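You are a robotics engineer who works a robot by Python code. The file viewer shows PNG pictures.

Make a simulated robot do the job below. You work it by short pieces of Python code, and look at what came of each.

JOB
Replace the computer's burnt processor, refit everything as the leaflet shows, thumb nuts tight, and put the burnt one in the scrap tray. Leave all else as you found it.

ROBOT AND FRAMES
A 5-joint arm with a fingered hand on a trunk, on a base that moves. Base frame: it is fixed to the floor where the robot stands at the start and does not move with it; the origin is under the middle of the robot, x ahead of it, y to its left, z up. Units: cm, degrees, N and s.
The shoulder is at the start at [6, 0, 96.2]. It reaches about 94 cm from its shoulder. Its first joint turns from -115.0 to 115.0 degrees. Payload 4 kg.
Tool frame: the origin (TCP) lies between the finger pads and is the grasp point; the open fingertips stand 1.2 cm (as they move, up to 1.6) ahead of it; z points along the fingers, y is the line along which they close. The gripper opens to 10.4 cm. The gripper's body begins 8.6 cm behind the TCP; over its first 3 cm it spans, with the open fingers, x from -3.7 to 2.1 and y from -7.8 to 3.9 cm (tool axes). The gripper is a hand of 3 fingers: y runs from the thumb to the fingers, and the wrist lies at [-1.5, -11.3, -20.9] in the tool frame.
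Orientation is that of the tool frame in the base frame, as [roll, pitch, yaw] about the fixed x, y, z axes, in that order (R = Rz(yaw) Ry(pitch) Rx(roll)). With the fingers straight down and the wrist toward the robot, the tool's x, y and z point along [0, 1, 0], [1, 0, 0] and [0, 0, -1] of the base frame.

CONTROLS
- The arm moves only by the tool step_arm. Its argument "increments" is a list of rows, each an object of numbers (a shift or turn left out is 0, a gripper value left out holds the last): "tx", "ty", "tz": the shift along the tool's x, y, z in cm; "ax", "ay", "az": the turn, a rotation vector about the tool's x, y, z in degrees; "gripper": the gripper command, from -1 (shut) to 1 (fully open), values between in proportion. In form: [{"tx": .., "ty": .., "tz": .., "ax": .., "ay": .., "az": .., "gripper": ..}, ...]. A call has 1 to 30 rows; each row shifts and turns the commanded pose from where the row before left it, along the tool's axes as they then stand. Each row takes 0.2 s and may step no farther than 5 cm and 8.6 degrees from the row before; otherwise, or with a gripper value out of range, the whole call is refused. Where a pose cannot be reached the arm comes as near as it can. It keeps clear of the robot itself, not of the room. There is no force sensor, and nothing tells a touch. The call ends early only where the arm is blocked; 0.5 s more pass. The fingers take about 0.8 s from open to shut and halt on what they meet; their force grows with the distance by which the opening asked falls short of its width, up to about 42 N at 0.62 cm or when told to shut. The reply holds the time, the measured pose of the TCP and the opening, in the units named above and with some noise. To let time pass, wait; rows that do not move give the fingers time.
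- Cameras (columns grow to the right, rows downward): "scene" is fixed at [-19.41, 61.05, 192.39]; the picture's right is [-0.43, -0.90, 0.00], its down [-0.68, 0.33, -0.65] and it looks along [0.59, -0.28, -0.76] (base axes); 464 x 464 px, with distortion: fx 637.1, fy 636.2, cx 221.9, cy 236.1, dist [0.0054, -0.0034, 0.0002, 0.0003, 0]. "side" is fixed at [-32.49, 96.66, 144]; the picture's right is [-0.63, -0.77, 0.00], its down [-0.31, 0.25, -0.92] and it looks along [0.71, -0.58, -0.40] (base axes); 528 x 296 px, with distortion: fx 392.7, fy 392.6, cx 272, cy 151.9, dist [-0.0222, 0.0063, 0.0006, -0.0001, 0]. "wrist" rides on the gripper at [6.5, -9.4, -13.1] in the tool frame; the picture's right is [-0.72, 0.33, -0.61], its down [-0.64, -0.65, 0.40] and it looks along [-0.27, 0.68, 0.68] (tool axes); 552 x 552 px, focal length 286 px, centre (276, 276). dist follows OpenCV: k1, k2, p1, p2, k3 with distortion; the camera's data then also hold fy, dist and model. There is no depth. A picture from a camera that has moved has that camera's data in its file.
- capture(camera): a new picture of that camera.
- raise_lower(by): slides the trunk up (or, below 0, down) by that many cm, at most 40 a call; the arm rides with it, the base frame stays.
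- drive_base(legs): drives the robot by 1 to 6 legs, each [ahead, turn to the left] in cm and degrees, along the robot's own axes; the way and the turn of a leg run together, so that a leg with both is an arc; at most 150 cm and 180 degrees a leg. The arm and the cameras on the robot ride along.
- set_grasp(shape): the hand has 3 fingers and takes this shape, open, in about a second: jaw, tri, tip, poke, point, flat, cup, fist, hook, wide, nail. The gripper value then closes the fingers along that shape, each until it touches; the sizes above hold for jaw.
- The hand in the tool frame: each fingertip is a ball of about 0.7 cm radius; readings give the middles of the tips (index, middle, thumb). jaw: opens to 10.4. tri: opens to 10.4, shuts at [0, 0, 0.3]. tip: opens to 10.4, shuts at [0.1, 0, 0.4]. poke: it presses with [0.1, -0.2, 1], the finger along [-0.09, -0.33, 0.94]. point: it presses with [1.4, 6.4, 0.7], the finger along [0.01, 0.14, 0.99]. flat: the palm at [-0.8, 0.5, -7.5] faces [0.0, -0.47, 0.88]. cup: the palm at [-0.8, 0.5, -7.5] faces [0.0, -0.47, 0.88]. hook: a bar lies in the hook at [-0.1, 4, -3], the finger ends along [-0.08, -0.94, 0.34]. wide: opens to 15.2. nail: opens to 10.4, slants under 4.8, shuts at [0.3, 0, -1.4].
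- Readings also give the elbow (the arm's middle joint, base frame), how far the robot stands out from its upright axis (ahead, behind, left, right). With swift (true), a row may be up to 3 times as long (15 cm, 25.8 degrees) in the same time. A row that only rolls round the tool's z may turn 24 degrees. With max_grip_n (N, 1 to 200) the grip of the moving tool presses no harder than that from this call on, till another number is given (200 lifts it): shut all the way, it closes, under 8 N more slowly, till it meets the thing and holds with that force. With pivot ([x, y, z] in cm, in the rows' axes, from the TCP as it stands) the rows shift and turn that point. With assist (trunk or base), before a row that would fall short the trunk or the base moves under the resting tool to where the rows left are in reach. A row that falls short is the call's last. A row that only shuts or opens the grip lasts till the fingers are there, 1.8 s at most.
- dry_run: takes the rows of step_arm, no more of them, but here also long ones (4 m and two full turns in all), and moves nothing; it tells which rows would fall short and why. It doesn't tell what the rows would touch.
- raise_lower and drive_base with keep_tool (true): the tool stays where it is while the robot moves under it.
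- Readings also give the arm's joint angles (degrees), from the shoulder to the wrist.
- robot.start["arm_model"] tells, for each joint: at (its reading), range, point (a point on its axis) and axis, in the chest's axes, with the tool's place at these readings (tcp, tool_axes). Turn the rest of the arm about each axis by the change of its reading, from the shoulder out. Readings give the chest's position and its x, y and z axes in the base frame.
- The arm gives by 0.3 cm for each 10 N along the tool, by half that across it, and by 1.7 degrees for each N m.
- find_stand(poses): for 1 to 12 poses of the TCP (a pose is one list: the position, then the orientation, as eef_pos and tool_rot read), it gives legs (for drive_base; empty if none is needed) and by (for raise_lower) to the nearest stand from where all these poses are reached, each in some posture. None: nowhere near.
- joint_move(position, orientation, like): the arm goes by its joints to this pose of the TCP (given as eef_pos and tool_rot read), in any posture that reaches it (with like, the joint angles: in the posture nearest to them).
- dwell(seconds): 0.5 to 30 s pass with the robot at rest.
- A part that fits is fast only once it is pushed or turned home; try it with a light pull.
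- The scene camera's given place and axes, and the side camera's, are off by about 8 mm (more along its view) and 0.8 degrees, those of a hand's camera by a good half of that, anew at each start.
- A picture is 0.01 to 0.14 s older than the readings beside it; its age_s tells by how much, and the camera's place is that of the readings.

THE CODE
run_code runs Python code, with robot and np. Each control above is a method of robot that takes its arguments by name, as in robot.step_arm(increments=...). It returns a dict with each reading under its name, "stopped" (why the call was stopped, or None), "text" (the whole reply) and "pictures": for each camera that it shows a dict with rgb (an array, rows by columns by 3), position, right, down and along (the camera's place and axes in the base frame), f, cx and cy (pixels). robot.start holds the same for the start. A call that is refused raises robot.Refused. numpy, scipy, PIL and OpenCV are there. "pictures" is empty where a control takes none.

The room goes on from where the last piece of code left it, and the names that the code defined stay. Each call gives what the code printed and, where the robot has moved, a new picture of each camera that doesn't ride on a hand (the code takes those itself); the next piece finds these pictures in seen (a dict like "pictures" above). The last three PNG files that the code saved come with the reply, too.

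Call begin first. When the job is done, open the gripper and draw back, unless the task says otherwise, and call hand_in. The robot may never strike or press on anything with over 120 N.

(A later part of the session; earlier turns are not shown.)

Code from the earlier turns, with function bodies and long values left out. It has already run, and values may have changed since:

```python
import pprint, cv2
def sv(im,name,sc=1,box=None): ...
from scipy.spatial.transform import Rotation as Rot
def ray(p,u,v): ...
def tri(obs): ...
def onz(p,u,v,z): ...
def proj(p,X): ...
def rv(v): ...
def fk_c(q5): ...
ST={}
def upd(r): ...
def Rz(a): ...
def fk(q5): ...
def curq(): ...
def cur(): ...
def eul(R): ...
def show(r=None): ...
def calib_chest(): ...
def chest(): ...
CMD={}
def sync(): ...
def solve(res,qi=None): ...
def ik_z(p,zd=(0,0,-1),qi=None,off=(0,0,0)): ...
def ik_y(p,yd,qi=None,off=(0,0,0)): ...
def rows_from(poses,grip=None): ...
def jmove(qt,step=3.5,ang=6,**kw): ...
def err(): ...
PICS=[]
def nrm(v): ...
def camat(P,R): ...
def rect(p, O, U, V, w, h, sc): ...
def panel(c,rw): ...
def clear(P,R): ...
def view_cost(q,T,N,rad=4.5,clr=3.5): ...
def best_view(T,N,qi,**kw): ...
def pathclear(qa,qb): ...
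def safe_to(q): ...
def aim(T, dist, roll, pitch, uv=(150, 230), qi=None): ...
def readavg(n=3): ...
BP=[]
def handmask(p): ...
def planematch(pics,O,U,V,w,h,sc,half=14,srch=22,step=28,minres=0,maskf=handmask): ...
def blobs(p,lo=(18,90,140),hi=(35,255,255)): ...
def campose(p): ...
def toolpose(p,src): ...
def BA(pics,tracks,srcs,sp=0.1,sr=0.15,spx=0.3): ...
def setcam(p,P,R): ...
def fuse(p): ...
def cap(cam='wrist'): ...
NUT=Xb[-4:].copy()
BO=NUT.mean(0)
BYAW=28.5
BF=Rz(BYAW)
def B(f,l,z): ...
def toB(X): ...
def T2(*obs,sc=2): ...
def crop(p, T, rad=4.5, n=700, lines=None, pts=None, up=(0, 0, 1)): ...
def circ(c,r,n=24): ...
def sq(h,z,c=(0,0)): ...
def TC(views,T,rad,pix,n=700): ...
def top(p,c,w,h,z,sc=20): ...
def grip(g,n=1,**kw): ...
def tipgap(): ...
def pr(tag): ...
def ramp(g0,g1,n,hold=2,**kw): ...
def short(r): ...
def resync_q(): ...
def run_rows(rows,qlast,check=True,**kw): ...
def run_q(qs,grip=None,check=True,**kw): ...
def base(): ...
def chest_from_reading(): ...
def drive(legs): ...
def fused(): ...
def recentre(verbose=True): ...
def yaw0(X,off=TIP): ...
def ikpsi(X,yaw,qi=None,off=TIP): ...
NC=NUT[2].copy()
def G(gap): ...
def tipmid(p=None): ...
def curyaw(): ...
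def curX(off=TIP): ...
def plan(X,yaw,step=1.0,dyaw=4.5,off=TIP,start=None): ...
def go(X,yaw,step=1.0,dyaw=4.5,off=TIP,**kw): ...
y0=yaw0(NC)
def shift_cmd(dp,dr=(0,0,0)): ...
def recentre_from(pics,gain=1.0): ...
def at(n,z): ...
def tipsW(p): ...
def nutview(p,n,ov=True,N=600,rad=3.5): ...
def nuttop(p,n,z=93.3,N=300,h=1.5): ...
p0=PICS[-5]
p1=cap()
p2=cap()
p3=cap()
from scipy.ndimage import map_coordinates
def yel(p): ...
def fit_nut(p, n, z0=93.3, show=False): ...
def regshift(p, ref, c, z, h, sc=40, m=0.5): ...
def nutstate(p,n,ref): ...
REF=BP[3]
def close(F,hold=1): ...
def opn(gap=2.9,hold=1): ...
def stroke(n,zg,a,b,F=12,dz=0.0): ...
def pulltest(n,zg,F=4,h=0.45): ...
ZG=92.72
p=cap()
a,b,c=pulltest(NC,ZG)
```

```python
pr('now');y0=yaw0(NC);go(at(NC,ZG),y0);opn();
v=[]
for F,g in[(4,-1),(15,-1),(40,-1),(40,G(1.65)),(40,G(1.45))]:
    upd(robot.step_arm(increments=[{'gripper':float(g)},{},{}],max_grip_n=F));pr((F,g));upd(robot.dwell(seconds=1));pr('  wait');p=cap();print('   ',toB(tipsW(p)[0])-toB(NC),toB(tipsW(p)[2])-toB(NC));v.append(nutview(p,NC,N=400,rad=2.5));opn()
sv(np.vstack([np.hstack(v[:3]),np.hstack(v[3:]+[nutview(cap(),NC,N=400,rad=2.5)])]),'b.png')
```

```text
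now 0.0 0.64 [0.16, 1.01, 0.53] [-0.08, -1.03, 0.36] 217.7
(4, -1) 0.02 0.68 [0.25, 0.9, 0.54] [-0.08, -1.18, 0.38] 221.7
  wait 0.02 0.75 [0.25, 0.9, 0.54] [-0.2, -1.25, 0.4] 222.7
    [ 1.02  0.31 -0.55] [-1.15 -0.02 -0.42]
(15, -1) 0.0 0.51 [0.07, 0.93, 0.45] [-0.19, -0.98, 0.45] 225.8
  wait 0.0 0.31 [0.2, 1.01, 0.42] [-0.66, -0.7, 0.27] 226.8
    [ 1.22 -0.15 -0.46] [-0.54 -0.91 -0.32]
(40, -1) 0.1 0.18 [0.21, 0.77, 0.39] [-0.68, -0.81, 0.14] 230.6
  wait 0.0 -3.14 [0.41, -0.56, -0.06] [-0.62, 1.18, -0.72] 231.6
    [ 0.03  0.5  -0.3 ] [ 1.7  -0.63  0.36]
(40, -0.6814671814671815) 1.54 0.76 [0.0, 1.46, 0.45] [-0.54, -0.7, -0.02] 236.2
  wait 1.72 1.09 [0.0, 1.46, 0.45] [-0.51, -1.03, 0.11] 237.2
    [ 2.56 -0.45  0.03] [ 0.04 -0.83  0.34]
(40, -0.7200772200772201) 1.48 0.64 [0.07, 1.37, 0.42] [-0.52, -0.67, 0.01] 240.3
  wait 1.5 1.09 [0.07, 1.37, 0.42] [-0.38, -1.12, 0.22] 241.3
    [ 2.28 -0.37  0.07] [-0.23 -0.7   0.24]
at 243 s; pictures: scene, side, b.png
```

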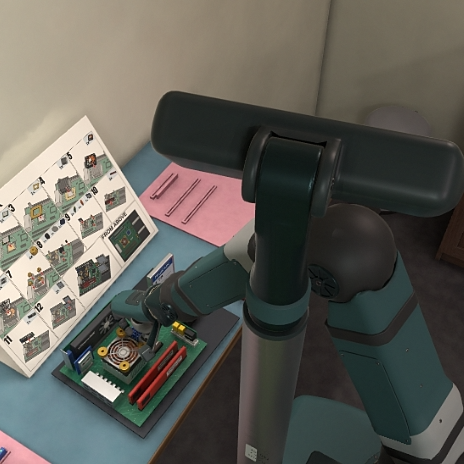

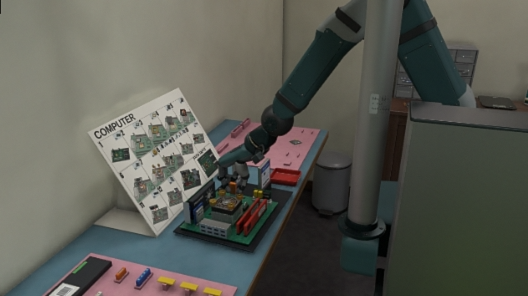

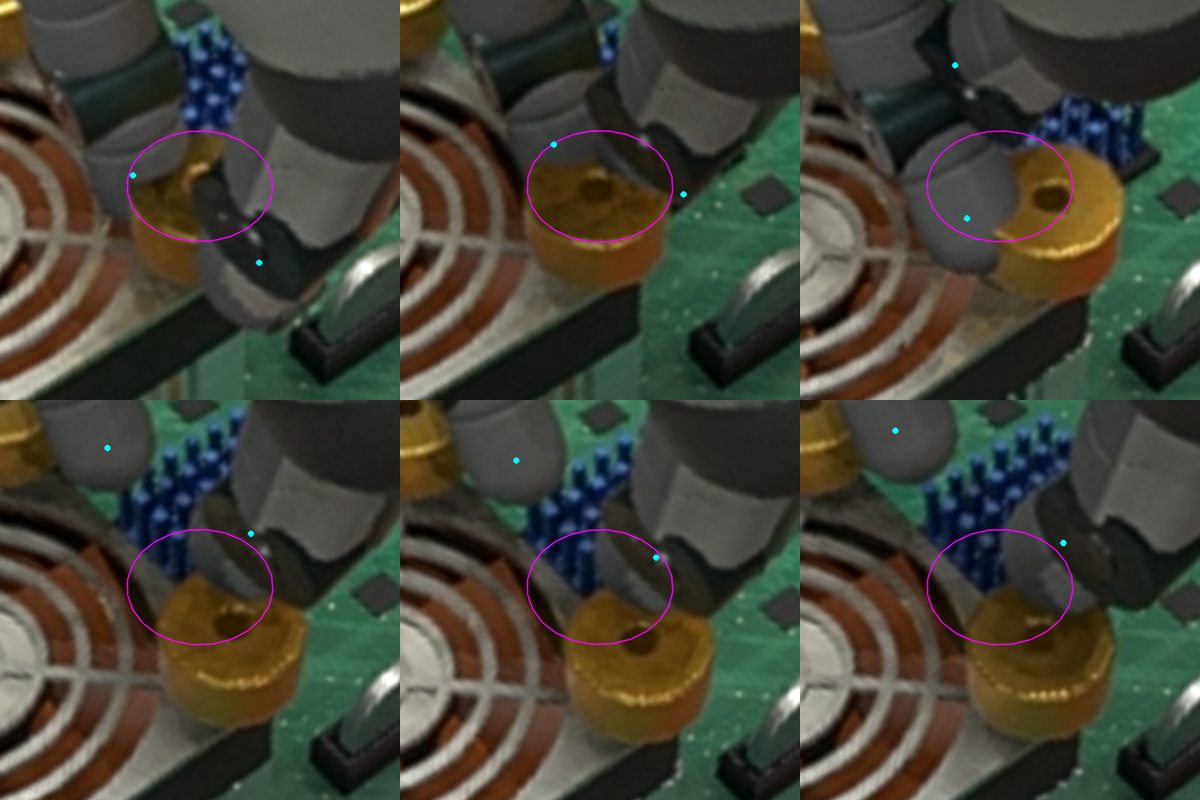

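```python
print(robot.dwell(seconds=.5)['text']);print(robot.dry_run(increments=[{}])['text']);p=cap();print(p['tool'][0]-CMD['p'],np.degrees(Rot.from_matrix(p['tool'][1]@CMD['R'].T).as_rotvec()),tipsW(p),CMD['p'])
sv(crop(p,at(NC,93),7,900,lines=[circ(n,.9) for n in NUT],pts=tipsW(p)[::2]),'a.png')
```

```text
time: 243.1
eef_pos: [41.99, 47.84, 93.66]
tool_rot: [179.2, 0.2, 115.4]
finger_gap: 2.66
shape: tip
fingertips: [[-0.01, 1.73, 0.3], [-0.86, -0.33, -4.7], [-0.44, -1.13, 0.05]]
joint angles: [-81.9, 22.7, 0.0, 123.6, 0.0, -4.2, -0.5]
elbow: [11.08, 31.96, 142.06]
trunk travel left (down, up): [-63.4, 35.6]
robot x, y, heading: [-6.94, 29.98, -57.1]
stands out: [28.6, 28.6, 55.3, 32.6]
chest position: [-6.82, 30.02, 112.04]
chest axes: [[0.5462, -0.8376, -0.0019], [0.8376, 0.5462, -0.0011], [0.0019, -0.001, 1.0]]
every row is in reach
fingertips at the last pose, as now bent (base frame): [[42.7, 48.7, 92.8], [41.2, 46.9, 97.8], [40.3, 46.9, 93.0]]
[0.98 0.08 0.8 ] [ 0.2  -1.08  0.33] [array([43.47, 48.76, 93.65]), array([42.03, 47.  , 98.56]), array([41.14, 46.97, 93.75])] [41.06 47.85 93.07]
at 243 s; pictures: scene, side, a.png
```

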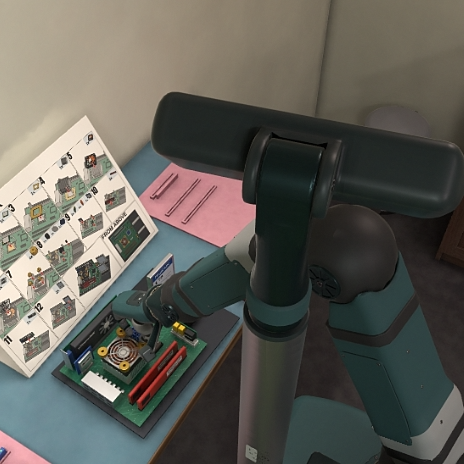

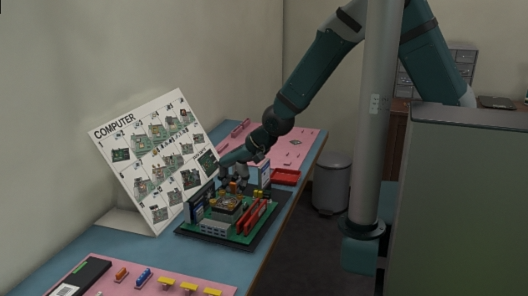

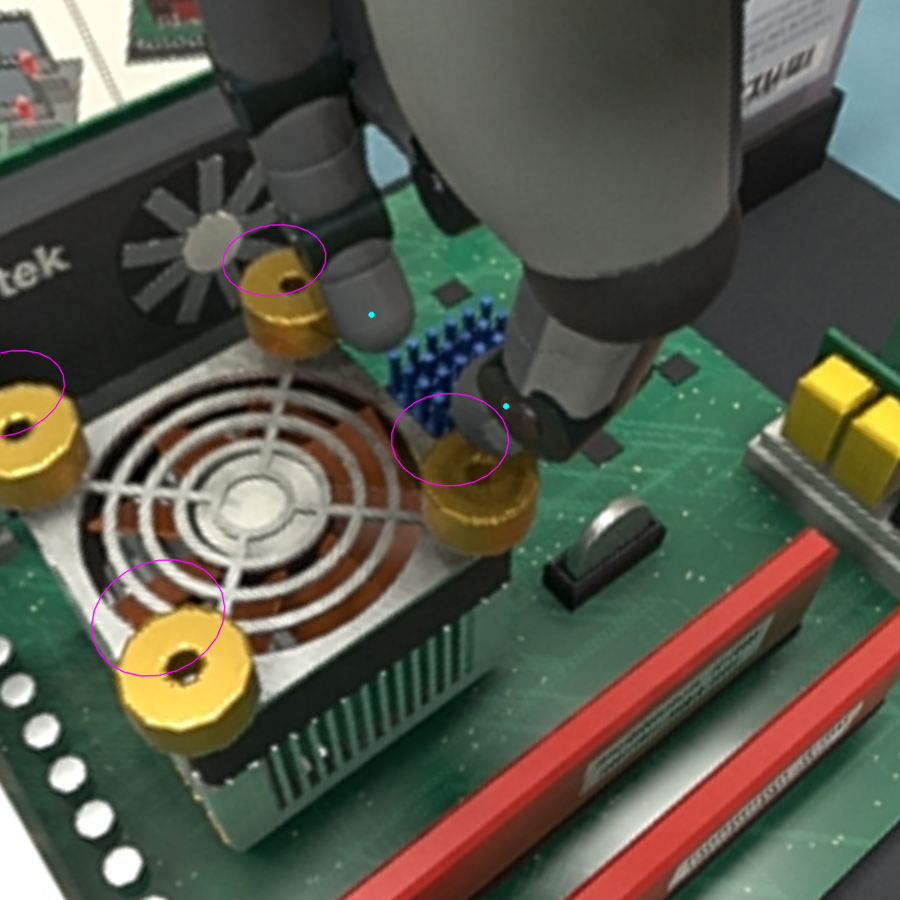

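```python
X=curX();go(X+[1.3,0.15,1.2],curyaw(),step=0.6);print(err());pr('')
go(curX()+[0,0,6],curyaw(),step=1.5);print(err());pr('')
a=cap();go(curX(),curyaw()-30);b=cap();go(curX(),curyaw()+60);c=cap();go(curX(),curyaw()-30)
def topB(p,z,h=5,N=500,c=(0,0)): return rect(p,B(c[0]+h,c[1]+h,z),-BF[:,1],-BF[:,0],2*h,2*h,N/(2*h)+1e-6)
sv(np.hstack([topB(p,93.3) for p in(a,b,c)]),'a.png');sv(a['rgb'],'b.png',2)
for p in(a,b,c):print(regshift(p,REF,BO,91.85,1.5,m=1.5))
```

```text
(array([-0.02, -0.02, -0.04]), array([-0.2 ,  0.01,  0.23]))
 7.36 6.47 [-0.1, 3.9, 0.48] [0.47, -3.97, 0.42] 244.5
(array([-0.07, -0.07,  0.15]), array([0.02, 0.01, 0.03]))
 2.93 2.9 [-0.02, 2.08, 0.44] [-0.04, -2.22, 0.26] 246.2
(array([-1.  , -0.44,  0.  ]), 0.936185359954834)
(array([-1.03, -0.37,  0.  ]), 0.9443291425704956)
(array([-0.95, -0.34,  0.  ]), 0.9165521860122681)
at 253 s; pictures: scene, side, a.png, b.png
```

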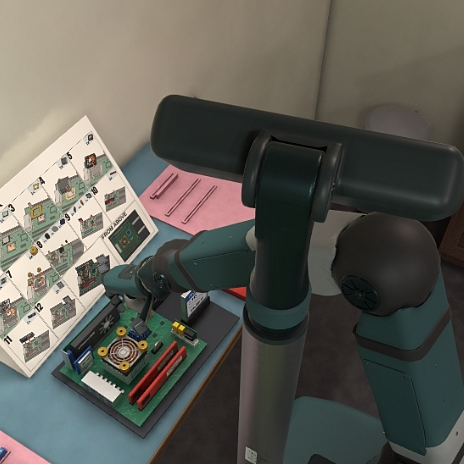

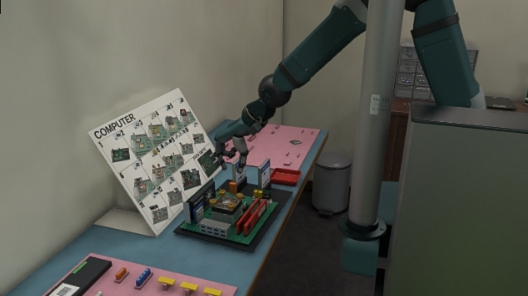

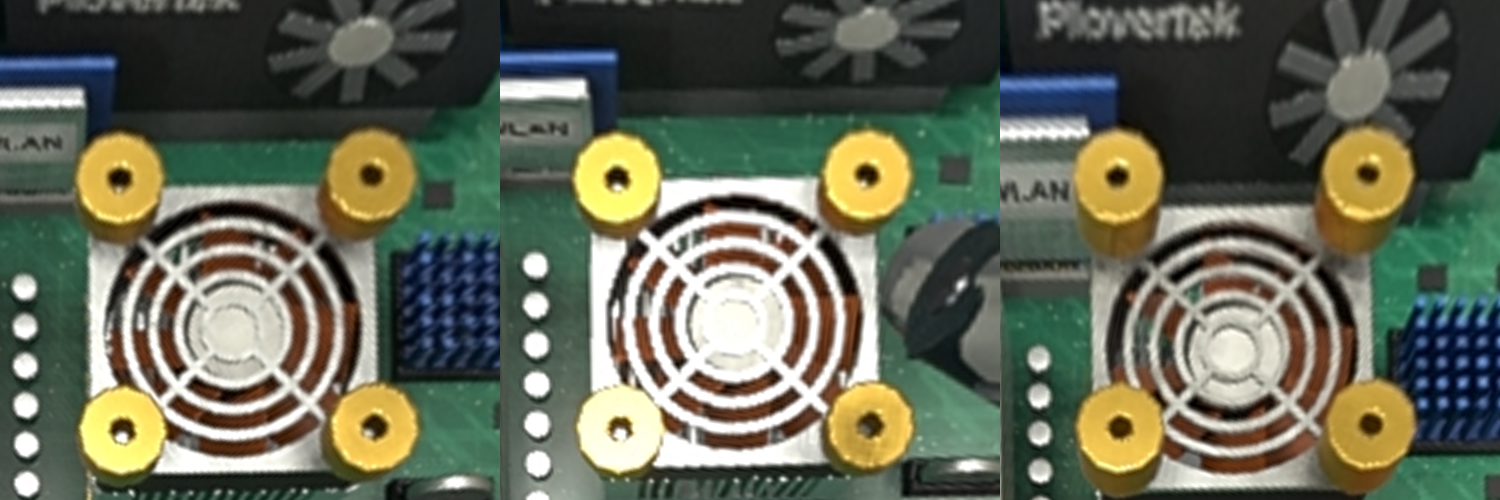

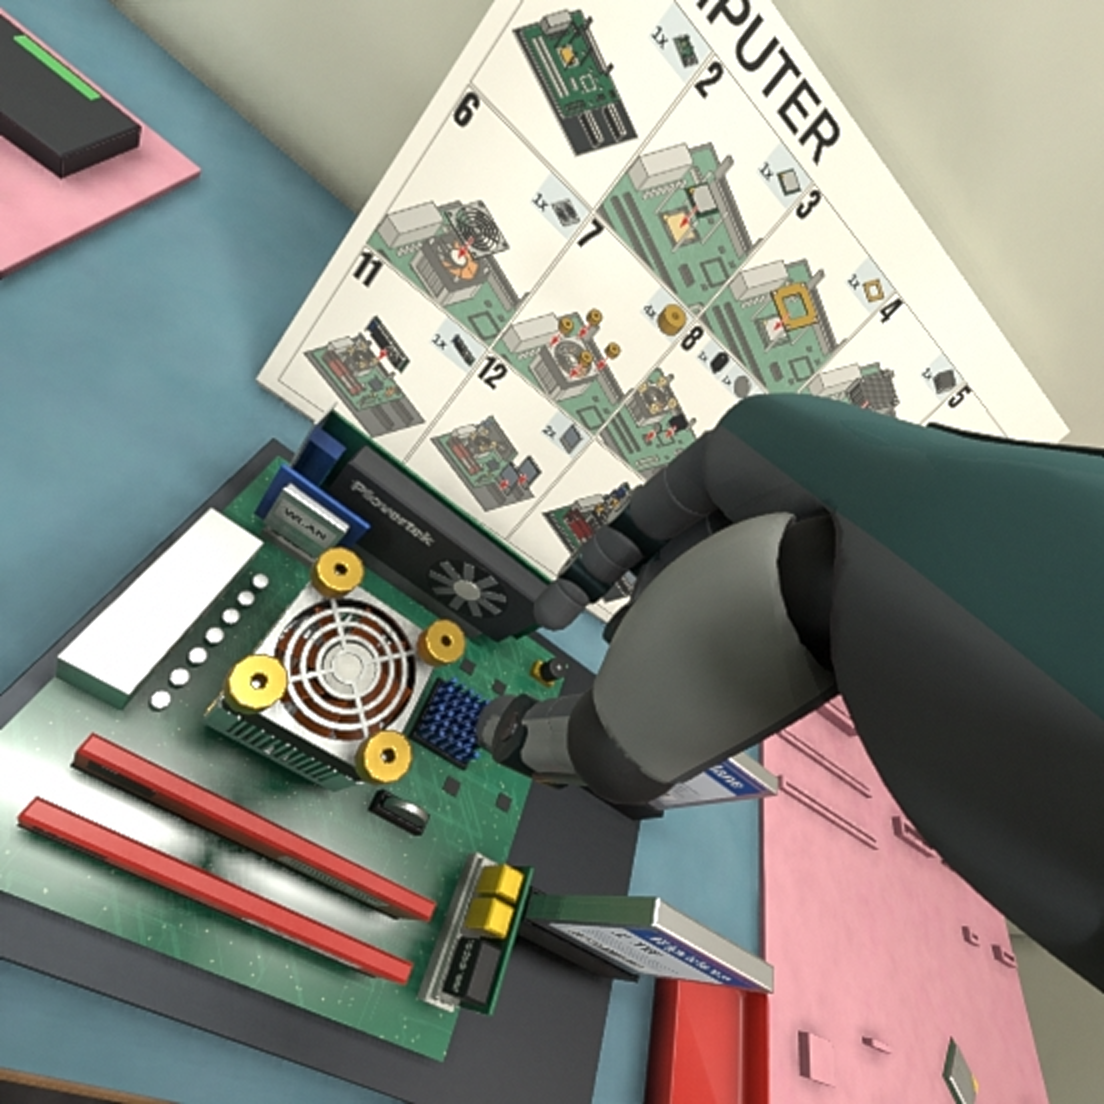

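```python
BO0=BO.copy();BYAW0=BYAW
NB=np.array([[2.5,2.5],[2.5,-2.5],[-2.5,-2.5],[-2.5,2.5]])
def setboard(o,yaw):
    global BO,BYAW,BF,NUT
    BO=np.array([o[0],o[1],0.]);BYAW=yaw;BF=Rz(yaw);NUT=np.array([B(a,b,93.3) for a,b in NB])
def rigid(L,W):
    L=np.array(L)[:,:2];W=np.array(W)[:,:2];a=L-L.mean(0);b=W-W.mean(0)
    yaw=np.degrees(np.arctan2((a[:,0]*b[:,1]-a[:,1]*b[:,0]).sum(),(a*b).sum()));R=Rz(yaw)[:2,:2];o=W.mean(0)-R@L.mean(0)
    return o,yaw,np.abs(L@R.T+o-W).max()
def hole(p,c,r=.42):
    g=p['rgb'].astype(np.float32)[...,0];c=np.array(c,float)
    for it in range(5):
        xs=np.linspace(-r,r,35);XX,YY=np.meshgrid(xs,xs);uv=proj(p,c+np.c_[XX.ravel(),YY.ravel(),0*XX.ravel()])
        v=map_coordinates(g,uv.T[::-1],order=1);w=np.clip(np.percentile(v,70)*.8-v,0,np.percentile(v,70)*.3)*(XX.ravel()**2+YY.ravel()**2<r*r)
        if w.sum()>0: c=c+np.array([w@XX.ravel(),w@YY.ravel(),0])/w.sum()
    return c
setboard(BO0+[-1,-.38,0],29.1)
fits=[]
for p in(a,b,c):
    W=[hole(p,n) for n in NUT];fits.append(rigid(NB,W));print(fits[-1])
setboard(np.mean([f[0] for f in fits],0),np.mean([f[1] for f in fits]));print(BO,BYAW)
NC=NUT[2];y0=yaw0(NC);REF=a
def tipsrel(p,n):
    R=Rz(curyaw());return [((t-at(n,93.3))@R).round(2) for t in tipsW(p)[::2]]
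ZG=92.8
go(at(NC,95),y0);a1=cap();go(at(NC,ZG),y0,step=.5);a2=cap();print(tipmid(a1)-at(NC,95),tipmid(a2)-at(NC,ZG),tipsrel(a2,NC))
v=[nutview(a2,NC,N=400,rad=2.5)]
for gap in[2.2,1.65,1.3]:
    upd(robot.step_arm(increments=[{'gripper':G(gap)},{},{}],max_grip_n=10));pr(gap);upd(robot.dwell(seconds=.7));pr('  wait');p=cap();print('   ',tipsrel(p,NC));v.append(nutview(p,NC,N=400,rad=2.5))
    if tipgap()<1.0:break
sv(np.hstack(v),'a.png')
```

```text
(array([41.08, 50.8 ]), np.float64(29.219047114082038), np.float64(0.033493950097557956))
(array([41.07, 50.88]), np.float64(29.045812042341254), np.float64(0.022784031887276512))
(array([41.07, 50.87]), np.float64(29.163977541547684), np.float64(0.00783724530542429))
[41.07 50.85  0.  ] 29.142945565990328
[ 0.11 -0.11  0.11] [ 0.07 -0.11  0.16] [array([ 2.17, -0.11, -0.43]), array([-2.13, -0.14, -0.25])]
2.2 2.11 2.25 [0.17, 1.76, 0.45] [-0.05, -1.89, 0.34] 258.5
  wait 2.13 2.25 [0.17, 1.76, 0.45] [-0.05, -1.89, 0.34] 259.5
    [array([ 1.88,  0.08, -0.41]), array([-1.77, -0.15, -0.31])]
1.65 1.82 1.39 [0.05, 1.35, 0.29] [0.05, -1.44, 0.29] 261.9
  wait 1.82 1.39 [0.05, 1.35, 0.29] [0.05, -1.44, 0.29] 262.6
    [array([ 1.42, -0.01, -0.29]), array([-1.37, -0.02, -0.29])]
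1.3 1.82 1.39 [0.05, 1.35, 0.29] [0.05, -1.44, 0.29] 263.4
  wait 1.82 1.39 [0.05, 1.35, 0.29] [0.05, -1.44, 0.29] 264.1
    [array([ 1.42, -0.01, -0.29]), array([-1.37, -0.02, -0.29])]
at 264 s; pictures: scene, side, a.png
```

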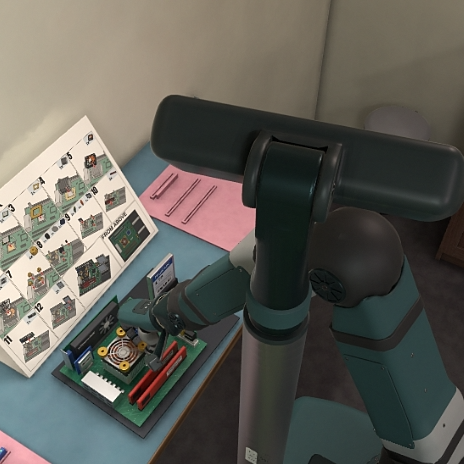

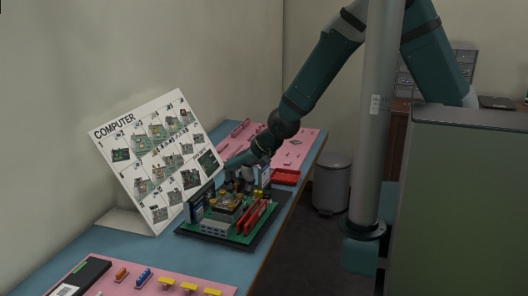

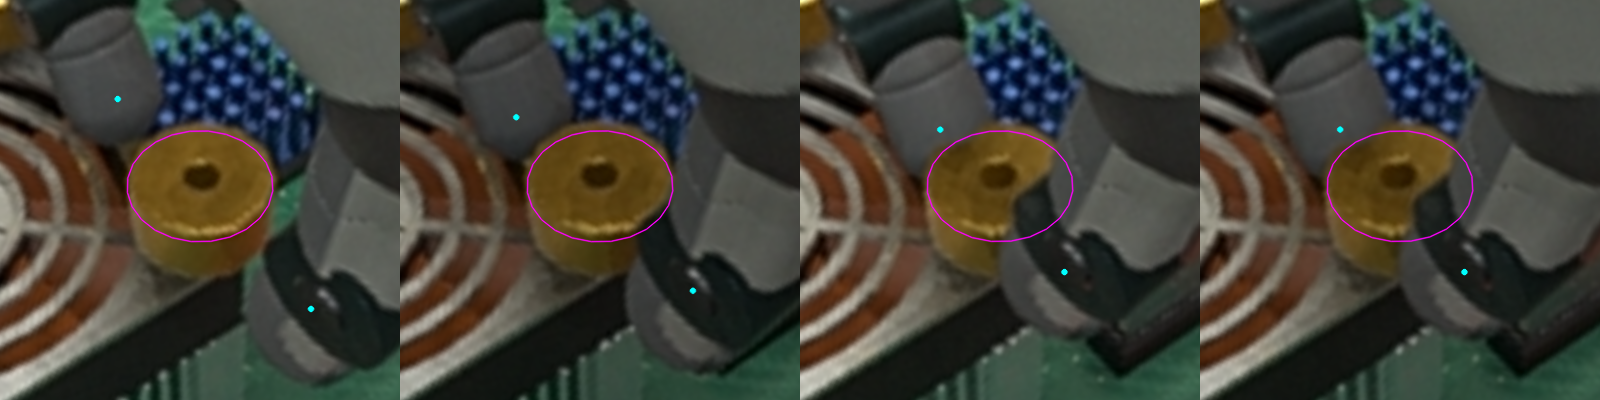

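```python
opn(2.7);recentre_from(PICS[-5:])
def slipped():
    t=np.array(ST['fingertips']);return tipgap()<0.9 or abs(t[0,0]-t[2,0])>0.55
def pinch(F=10,gap=1.45):
    upd(robot.step_arm(increments=[{'gripper':G(gap)},{},{}],max_grip_n=F))
def stroke(n,zg,a,b,F=10,dz=0.0,gap=1.45,parts=2,verbose=True):
    y0=yaw0(n)
    go(at(n,zg),y0+a,dyaw=5.5);pinch(F,gap);log=[(ST['finger_gap'],tipgap())]
    p=cap();e0=tipsrel(p,n)
    if slipped(): pr('SLIP at close');raise RuntimeError('slip')
    for k in range(1,parts+1):
        go(at(n,zg+dz*k/parts),y0+a+(b-a)*k/parts,dyaw=4.5);log.append((ST['finger_gap'],tipgap()))
        if slipped(): pr('SLIP in stroke');raise RuntimeError('slip')
    p=cap();e1=tipsrel(p,n)
    opn(2.7)
    if verbose: print('stroke',a,b,[(float(x),float(y)) for x,y in log],*e0,'->',*e1)
    return p
stroke(NC,ZG,-27,27)
go(at(NC,ZG),y0-27,dyaw=5.5);p=cap();print(nutstate(p,NC,REF),tipsrel(p,NC))
sv(np.hstack([nutview(q_,NC,N=450,rad=2.5) for q_ in PICS[-3:]]),'a.png')
```

```text
shift [ 0.08 -0.04  0.15] [-0.05 -0.17  0.16]
SLIP at close 1.43 0.81 [0.1, 1.05, 0.33] [0.07, -1.16, 0.15] 268.4
Traceback (most recent call last):
  File "code36", line 19, in <module>
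    stroke(NC,ZG,-27,27)
    ~~~~~~^^^^^^^^^^^^^^
  File "code36", line 11, in stroke
    if slipped(): pr('SLIP at close');raise RuntimeError('slip')
                                      ^^^^^^^^^^^^^^^^^^^^^^^^^^
RuntimeError: slip
at 269 s; pictures: scene, side
```

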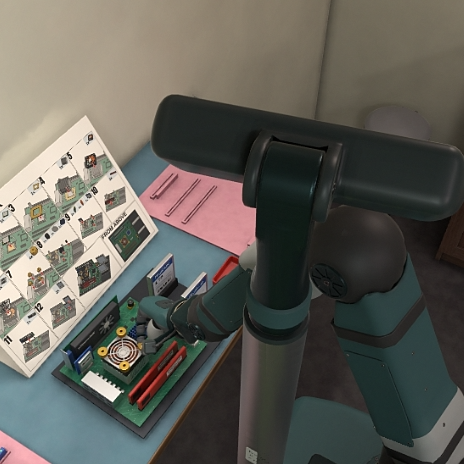

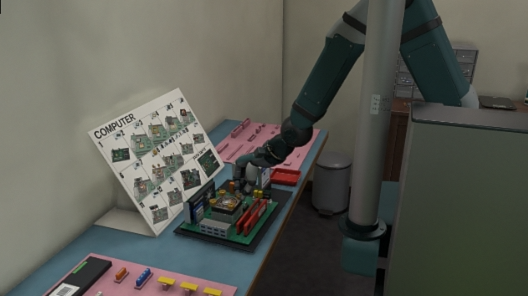

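```python
p=cap();print(tipsrel(p,NC));v=[nutview(p,NC,N=400,rad=2.5)]
upd(robot.dwell(seconds=1));pr('wait')
for gap in[1.65,1.65,1.55]:
    opn(2.7);pr('open')
    upd(robot.step_arm(increments=[{'gripper':G(2.15)},{}],max_grip_n=10));pr(2.15)
    upd(robot.step_arm(increments=[{'gripper':G(gap)},{}]));pr(gap);upd(robot.dwell(seconds=.7));pr('  wait');p=cap();print('   ',tipsrel(p,NC));v.append(nutview(p,NC,N=400,rad=2.5))
    if tipgap()<.7:break
sv(np.hstack(v),'a.png')
```

```text
[array([ 1.17,  0.07, -0.43]), array([-1.04, -0.02, -0.27])]
wait 0.7 1.08 [0.11, 1.1, 0.5] [-0.01, -1.38, 0.4] 269.7
open 2.68 2.73 [0.02, 1.95, 0.43] [-0.17, -2.18, 0.33] 271.3
2.15 1.88 2.24 [-0.02, 1.86, 0.44] [0.06, -1.78, 0.34] 272.6
1.65 1.4 1.73 [-0.01, 1.59, 0.54] [0.01, -1.54, 0.25] 273.2
  wait 1.4 1.69 [-0.02, 1.55, 0.52] [0.01, -1.54, 0.25] 273.9
    [array([ 1.58,  0.03, -0.75]), array([-1.51, -0.04, -0.48])]
open 2.2 2.74 [0.04, 2.03, 0.47] [0.01, -2.11, 0.24] 279.3
2.15 1.95 2.29 [-0.11, 1.8, 0.59] [0.03, -1.89, 0.33] 279.9
1.65 1.68 0.74 [0.12, 0.98, 0.16] [0.03, -1.16, 0.21] 280.8
  wait 1.42 1.5 [0.17, 1.41, 0.4] [-0.01, -1.49, 0.26] 281.8
    [array([ 1.44,  0.15, -0.52]), array([-1.46, -0.07, -0.44])]
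open 2.94 2.84 [-0.02, 2.07, 0.36] [-0.02, -2.17, 0.34] 282.8
2.15 1.91 2.55 [-0.07, 1.92, 0.45] [0.01, -2.03, 0.31] 284.5
1.55 1.42 1.56 [0.0, 1.46, 0.45] [0.05, -1.5, 0.25] 286.6
  wait 1.5 1.46 [-0.02, 1.36, 0.43] [0.05, -1.5, 0.25] 287.3
    [array([ 1.44, -0.04, -0.64]), array([-1.42, -0.04, -0.44])]
at 287 s; pictures: scene, side, a.png
```

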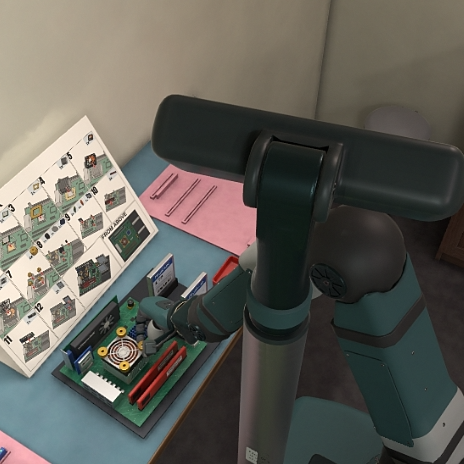

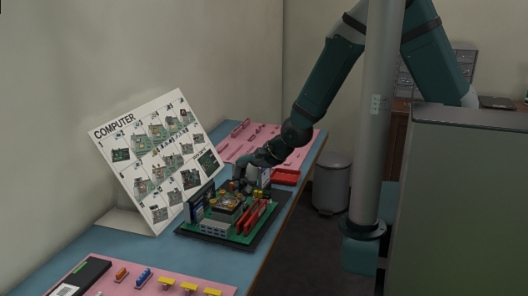

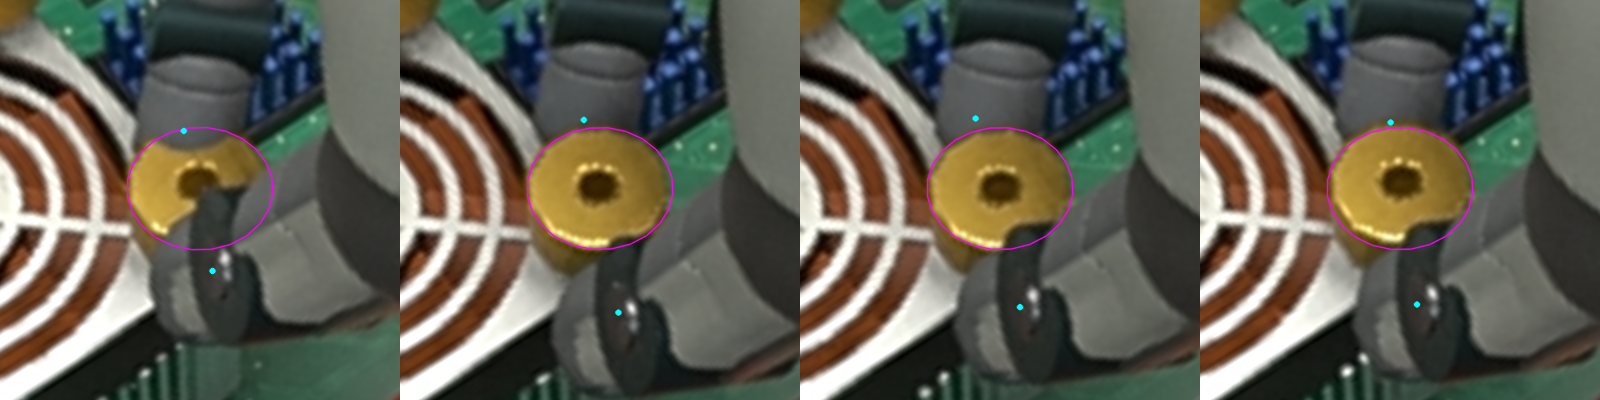

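```python
def slipped():
    t=np.array(ST['fingertips']);return tipgap()<0.3 or abs(t[0,0]-t[2,0])>0.55
def pinch(F=10,gap=1.35):
    upd(robot.step_arm(increments=[{'gripper':G(2.1)},{}],max_grip_n=F))
    upd(robot.step_arm(increments=[{'gripper':G(gap)},{}]))
    for i in range(4):
        upd(robot.dwell(seconds=.5))
        if tipgap()>gap-.4:break
opn(2.7);pinch();pr('pinch');t=[]
for psi in[-27,-22,-17,-12,-7]:
    go(at(NC,ZG),y0+psi);p=cap();t.append(nuttop(p,NC,h=1.2));pr(psi)
    assert not slipped()
go(at(NC,ZG),y0+27);pr(27);p=cap();print(tipsrel(p,NC));assert not slipped()
opn(2.7)
sv(np.hstack(t),'a.png')
```

```text
pinch 1.38 1.56 [0.12, 1.44, 0.38] [-0.03, -1.52, 0.26] 294.8
-27 1.24 1.56 [0.12, 1.44, 0.38] [-0.03, -1.52, 0.26] 295.4
-22 1.24 1.56 [0.12, 1.44, 0.38] [-0.03, -1.52, 0.26] 296.4
-17 1.25 1.56 [0.12, 1.44, 0.38] [-0.03, -1.52, 0.26] 297.1
-12 1.24 1.56 [0.12, 1.44, 0.38] [-0.03, -1.52, 0.26] 298.0
-7 1.24 1.56 [0.12, 1.44, 0.38] [-0.03, -1.52, 0.26] 298.8
27 1.25 1.56 [0.12, 1.44, 0.38] [-0.03, -1.52, 0.26] 300.7
[array([ 1.54,  0.03, -0.38]), array([-1.42, -0.07, -0.22])]
at 302 s; pictures: scene, side, a.png
```

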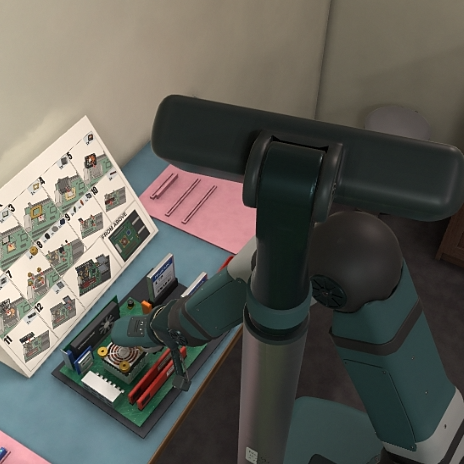

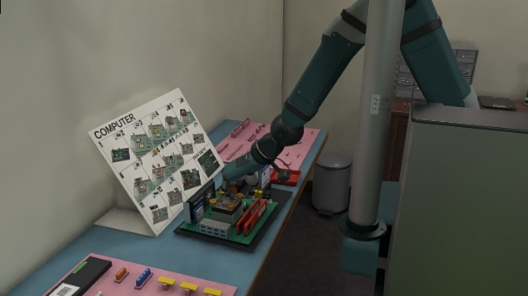

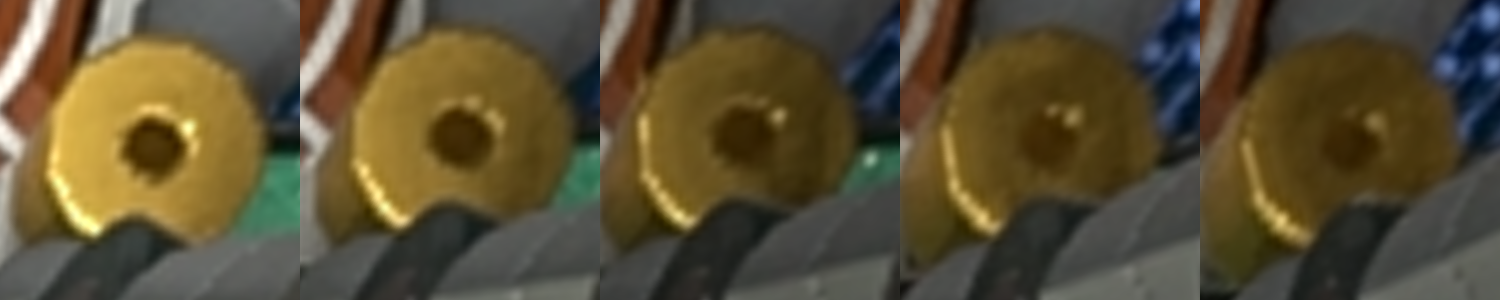

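```python
def stroke_pull(n,zg,a=-27,b=27,F=10,gap=1.35,h=0.45):
    y0=yaw0(n)
    go(at(n,zg),y0+a,dyaw=5.5);p0=cap();st=nutstate(p0,n,REF);pinch(F,gap);assert not slipped()
    go(at(n,zg),y0);assert not slipped();pa=cap()
    go(at(n,zg+h),y0,step=.15);pb=cap();dz=pb['tool'][0][2]-pa['tool'][0][2]
    print('rise',st['rise'],'board',st['d'],'gap',ST['finger_gap'],tipgap(),'z',tipmid(pa)[2].round(2),'pull dz',dz.round(2))
    return pa,pb,dz
def finish(n,zg,b=27):
    y0=yaw0(n);go(at(n,zg),y0,step=.25);go(at(n,zg),y0+b);assert not slipped();opn(2.7)
v=[]
for i in range(3):
    pa,pb,dz=stroke_pull(NC,ZG);v.append(np.vstack([nutview(pa,NC,N=400,rad=2.5),nutview(pb,NC,N=400,rad=2.5)]))
    if dz>0.33:break
    finish(NC,ZG)
sv(np.hstack(v),'a.png')
```

```text
rise -0.122 board [0.12 0.11] gap 1.22 1.36 z 92.9 pull dz 0.14
rise -0.061 board [0.23 0.14] gap 1.0 1.17 z 92.97 pull dz 0.3
rise -0.067 board [0.12 0.15] gap 1.02 1.04 z 93.0 pull dz 0.24
at 344 s; pictures: scene, side, a.png
```

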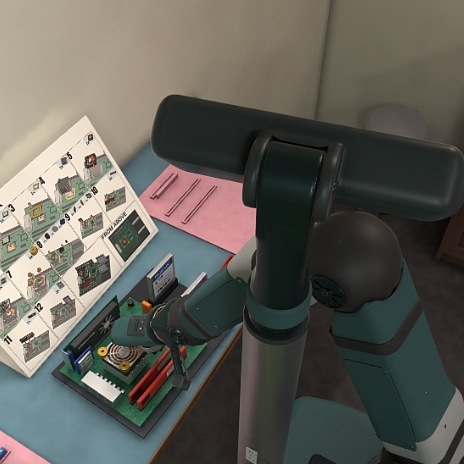

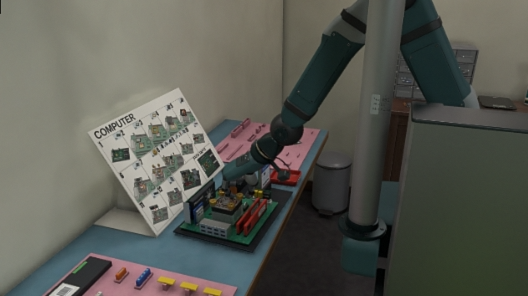

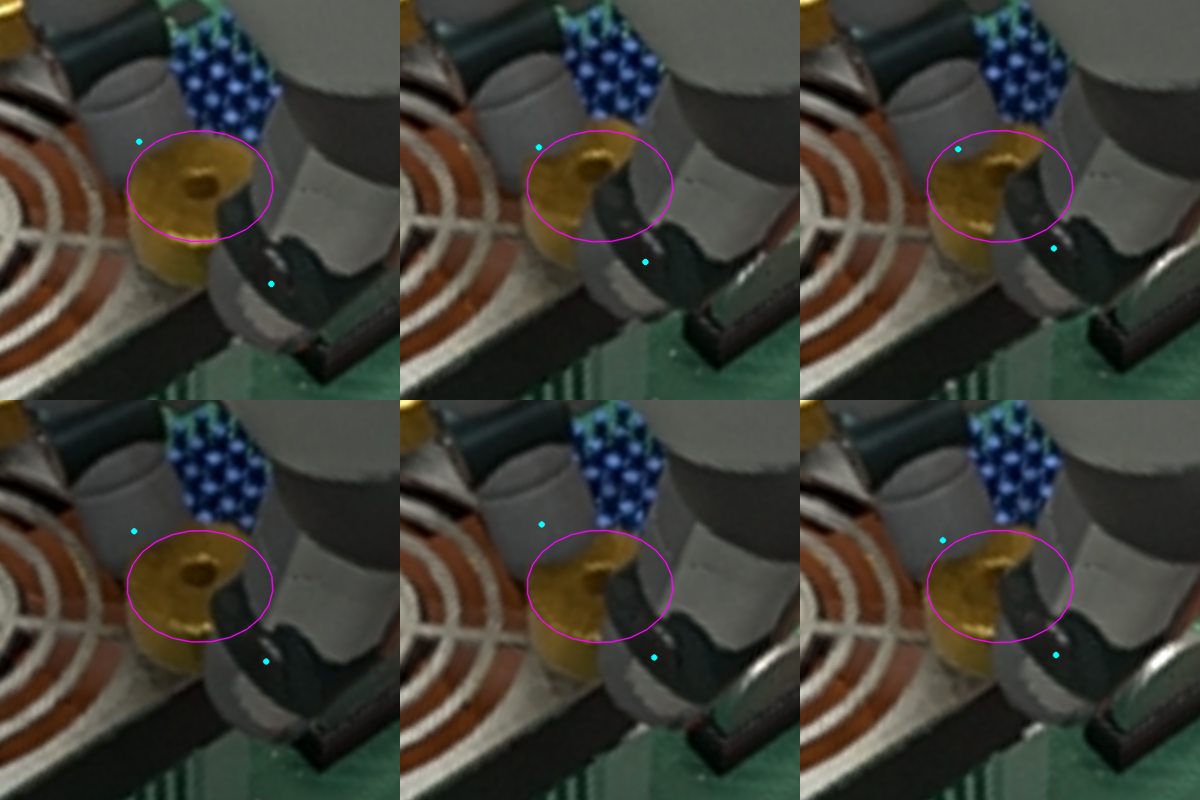

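```python
def survey(n,idx=(0,1,2,3),upd_=True):
    y0=yaw0(n);go(at(n,95),curyaw(),step=.8);X=B(-2.5,-5,100)
    ps=[]
    for psi in(0,-30):
        go(X,y0+psi,step=1.5);ps.append(cap())
    fits=[rigid(NB[list(idx)],[hole(p,NUT[i]) for i in idx]) for p in ps]
    o=np.mean([f[0] for f in fits],0);yw=np.mean([f[1] for f in fits]);print('board shift',o-BO[:2],round(yw-BYAW,2),[round(f[2],2) for f in fits])
    if upd_: setboard(o,yw)
    return ps
ps=survey(NC,(0,1,3))
def lowview():
    q=ikpsi(B(-5,-5.5,96.5),yaw0(NUT[2])+42);run_q(plan(B(-5,-5.5,98.5),yaw0(NUT[2])+42,step=1.5));go(B(-5,-5.5,96.5),curyaw());return cap()
p=lowview()
sv(crop(p,B(0,0,92.5),4.5,1000,lines=[circ(n,.9) for n in NUT]),'a.png');sv(topB(ps[1],93.3,4.5,900),'b.png')
```

```text
board shift [ 0.01 -0.  ] -0.04 [np.float64(0.01), np.float64(0.02)]
at 353 s; pictures: scene, side, a.png, b.png
```

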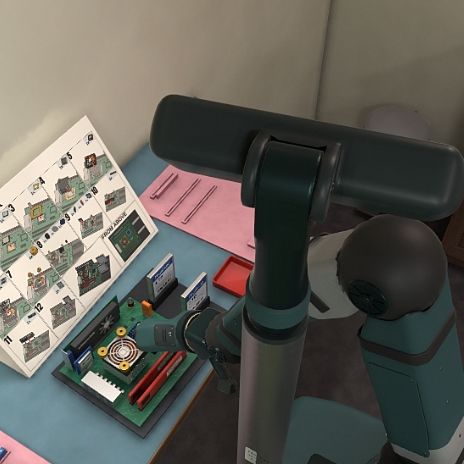

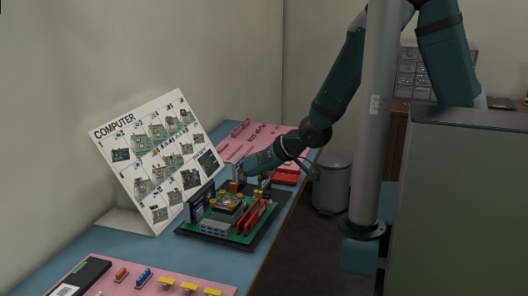

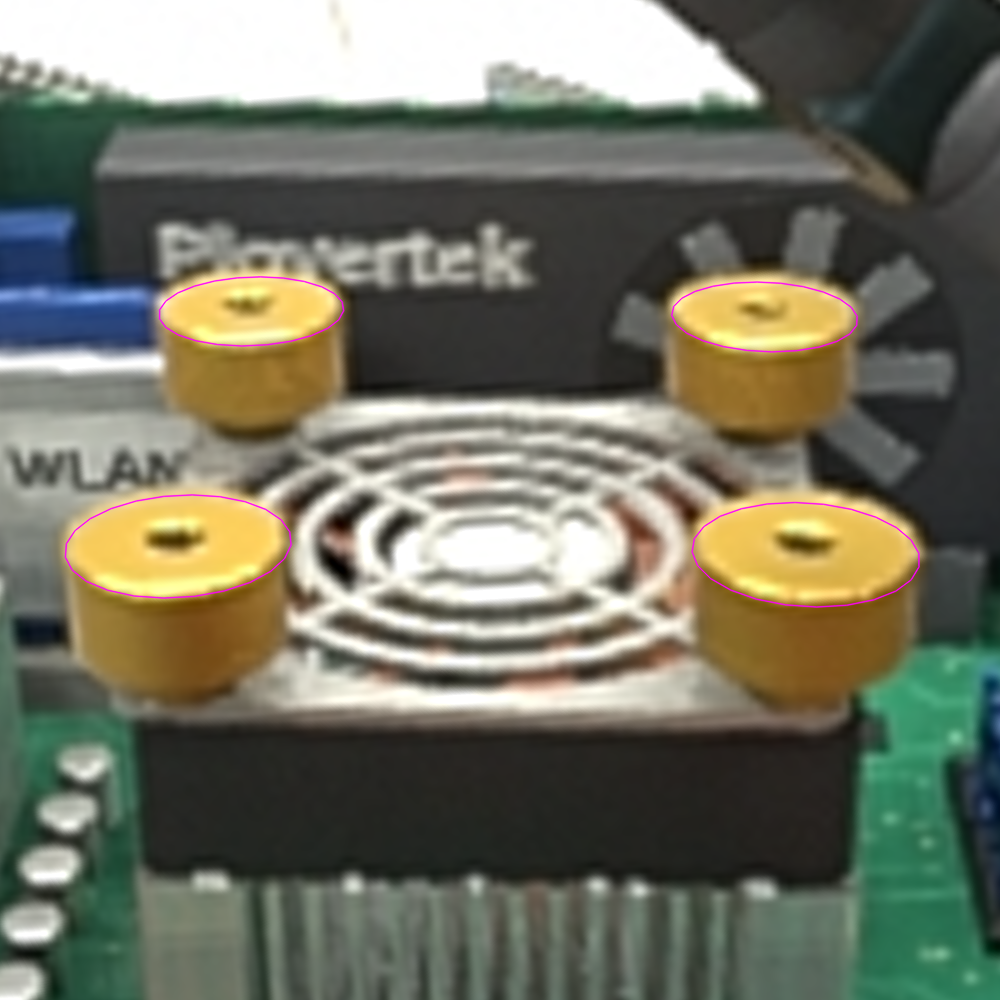

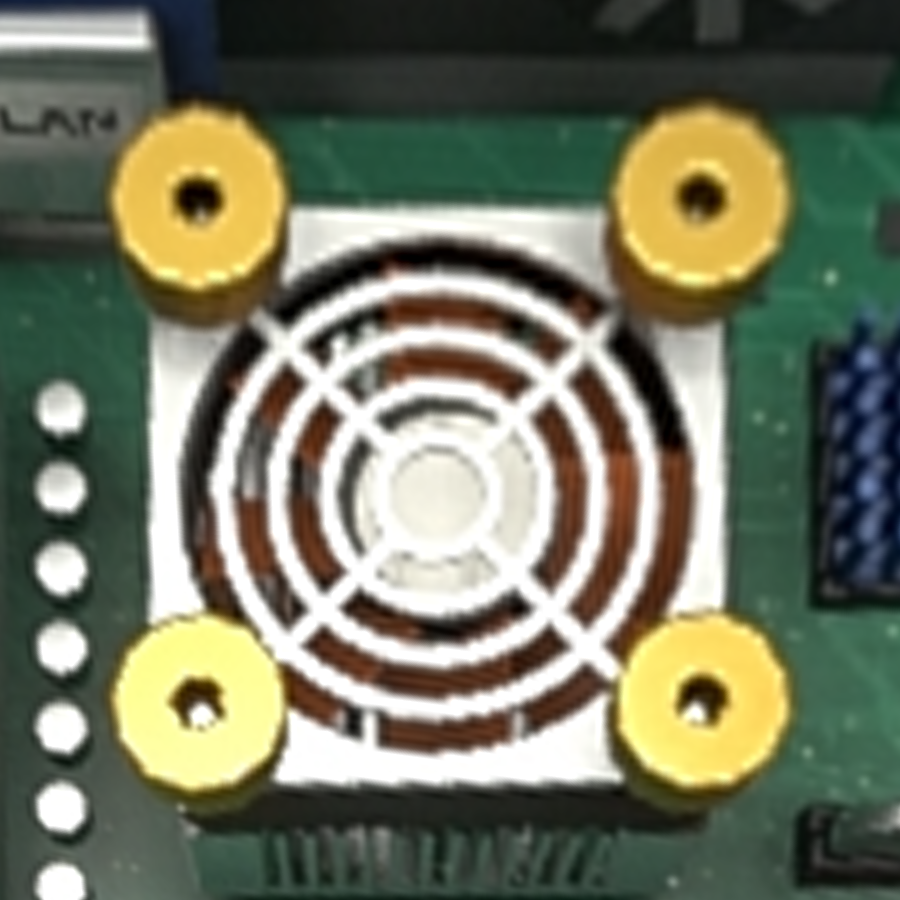

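```python
NC=NUT[2];y0=yaw0(NC)
def approach(n,zg,psi):
    y0=yaw0(n)
    if curX()[2]<95: go(at(curX(),95.5),curyaw(),step=.8)
    go(at(n,max(curX()[2],95.5)),y0+psi,step=1.5);go(at(n,94.6),y0+psi);go(at(n,zg),y0+psi,step=.5)
before=ps[1]
approach(NC,ZG,-15);pinch();pr('');go(at(NC,ZG),y0);pr('');opn(2.7)
ps=survey(NC,(0,1,3));after=ps[1]
sv(np.hstack([nuttop(p,NC,N=500,h=1.2) for p in(before,after)]),'a.png')
```

```text
1.14 1.0 [0.14, 1.2, 0.41] [0.05, -1.2, 0.25] 361.9
 1.01 1.01 [0.15, 1.21, 0.4] [0.05, -1.2, 0.25] 364.2
board shift [ 0.03 -0.04] -0.04 [np.float64(0.02), np.float64(0.01)]
at 370 s; pictures: scene, side, a.png
```

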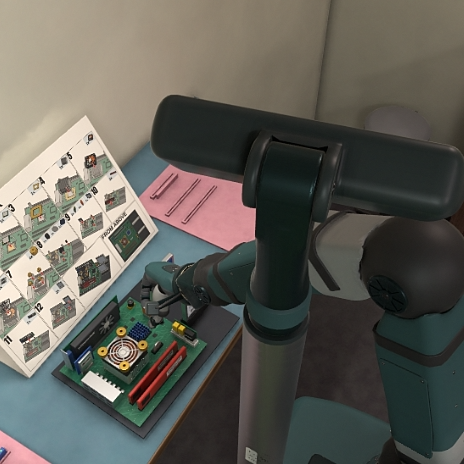

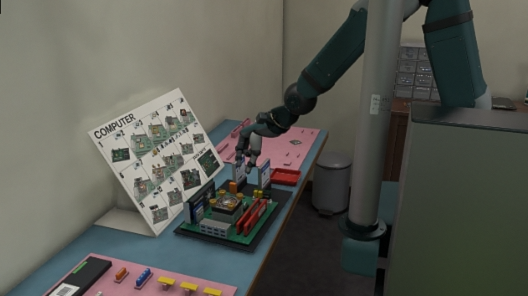

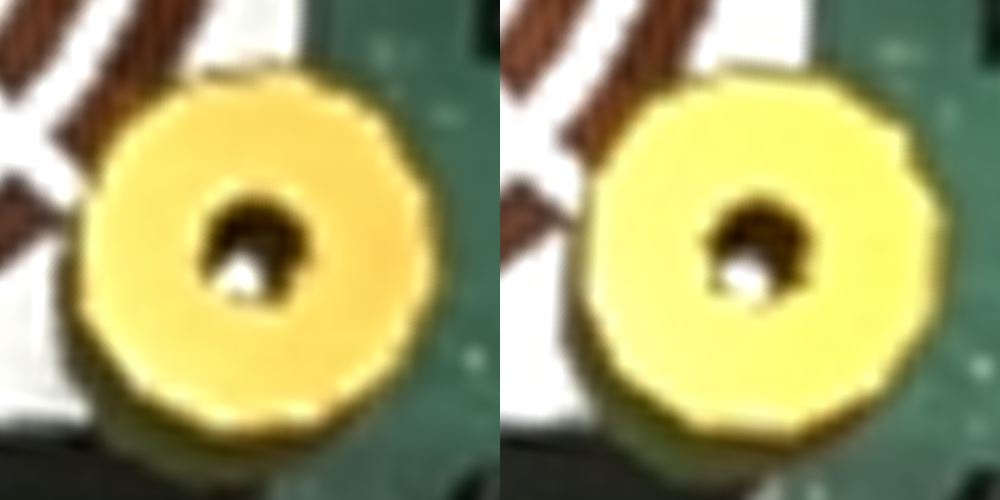

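```python
NC=NUT[2];REF=ps[1];TURN={2:361}
approach(NC,ZG,-30);v=[]
for i in range(4):
    pa,pb,dz=stroke_pull(NC,ZG,a=-30,h=0.5);TURN[2]+=30;v.append(np.vstack([nutview(pa,NC,N=400,rad=2.5),nutview(pb,NC,N=400,rad=2.5)]))
    if dz>0.38:break
    finish(NC,ZG,30);TURN[2]+=30
sv(np.hstack(v),'a.png');print(TURN)
```

```text
rise -0.039 board [0.07 0.03] gap 1.36 0.94 z 93.01 pull dz 0.29
rise -0.017 board [0.06 0.05] gap 0.88 1.03 z 92.92 pull dz 0.35
rise -0.011 board [0.02 0.05] gap 0.88 1.1 z 92.92 pull dz 0.23
rise -0.019 board [0.15 0.08] gap 0.95 1.17 z 92.99 pull dz 0.41
{2: 571}
at 423 s; pictures: scene, side, a.png
```

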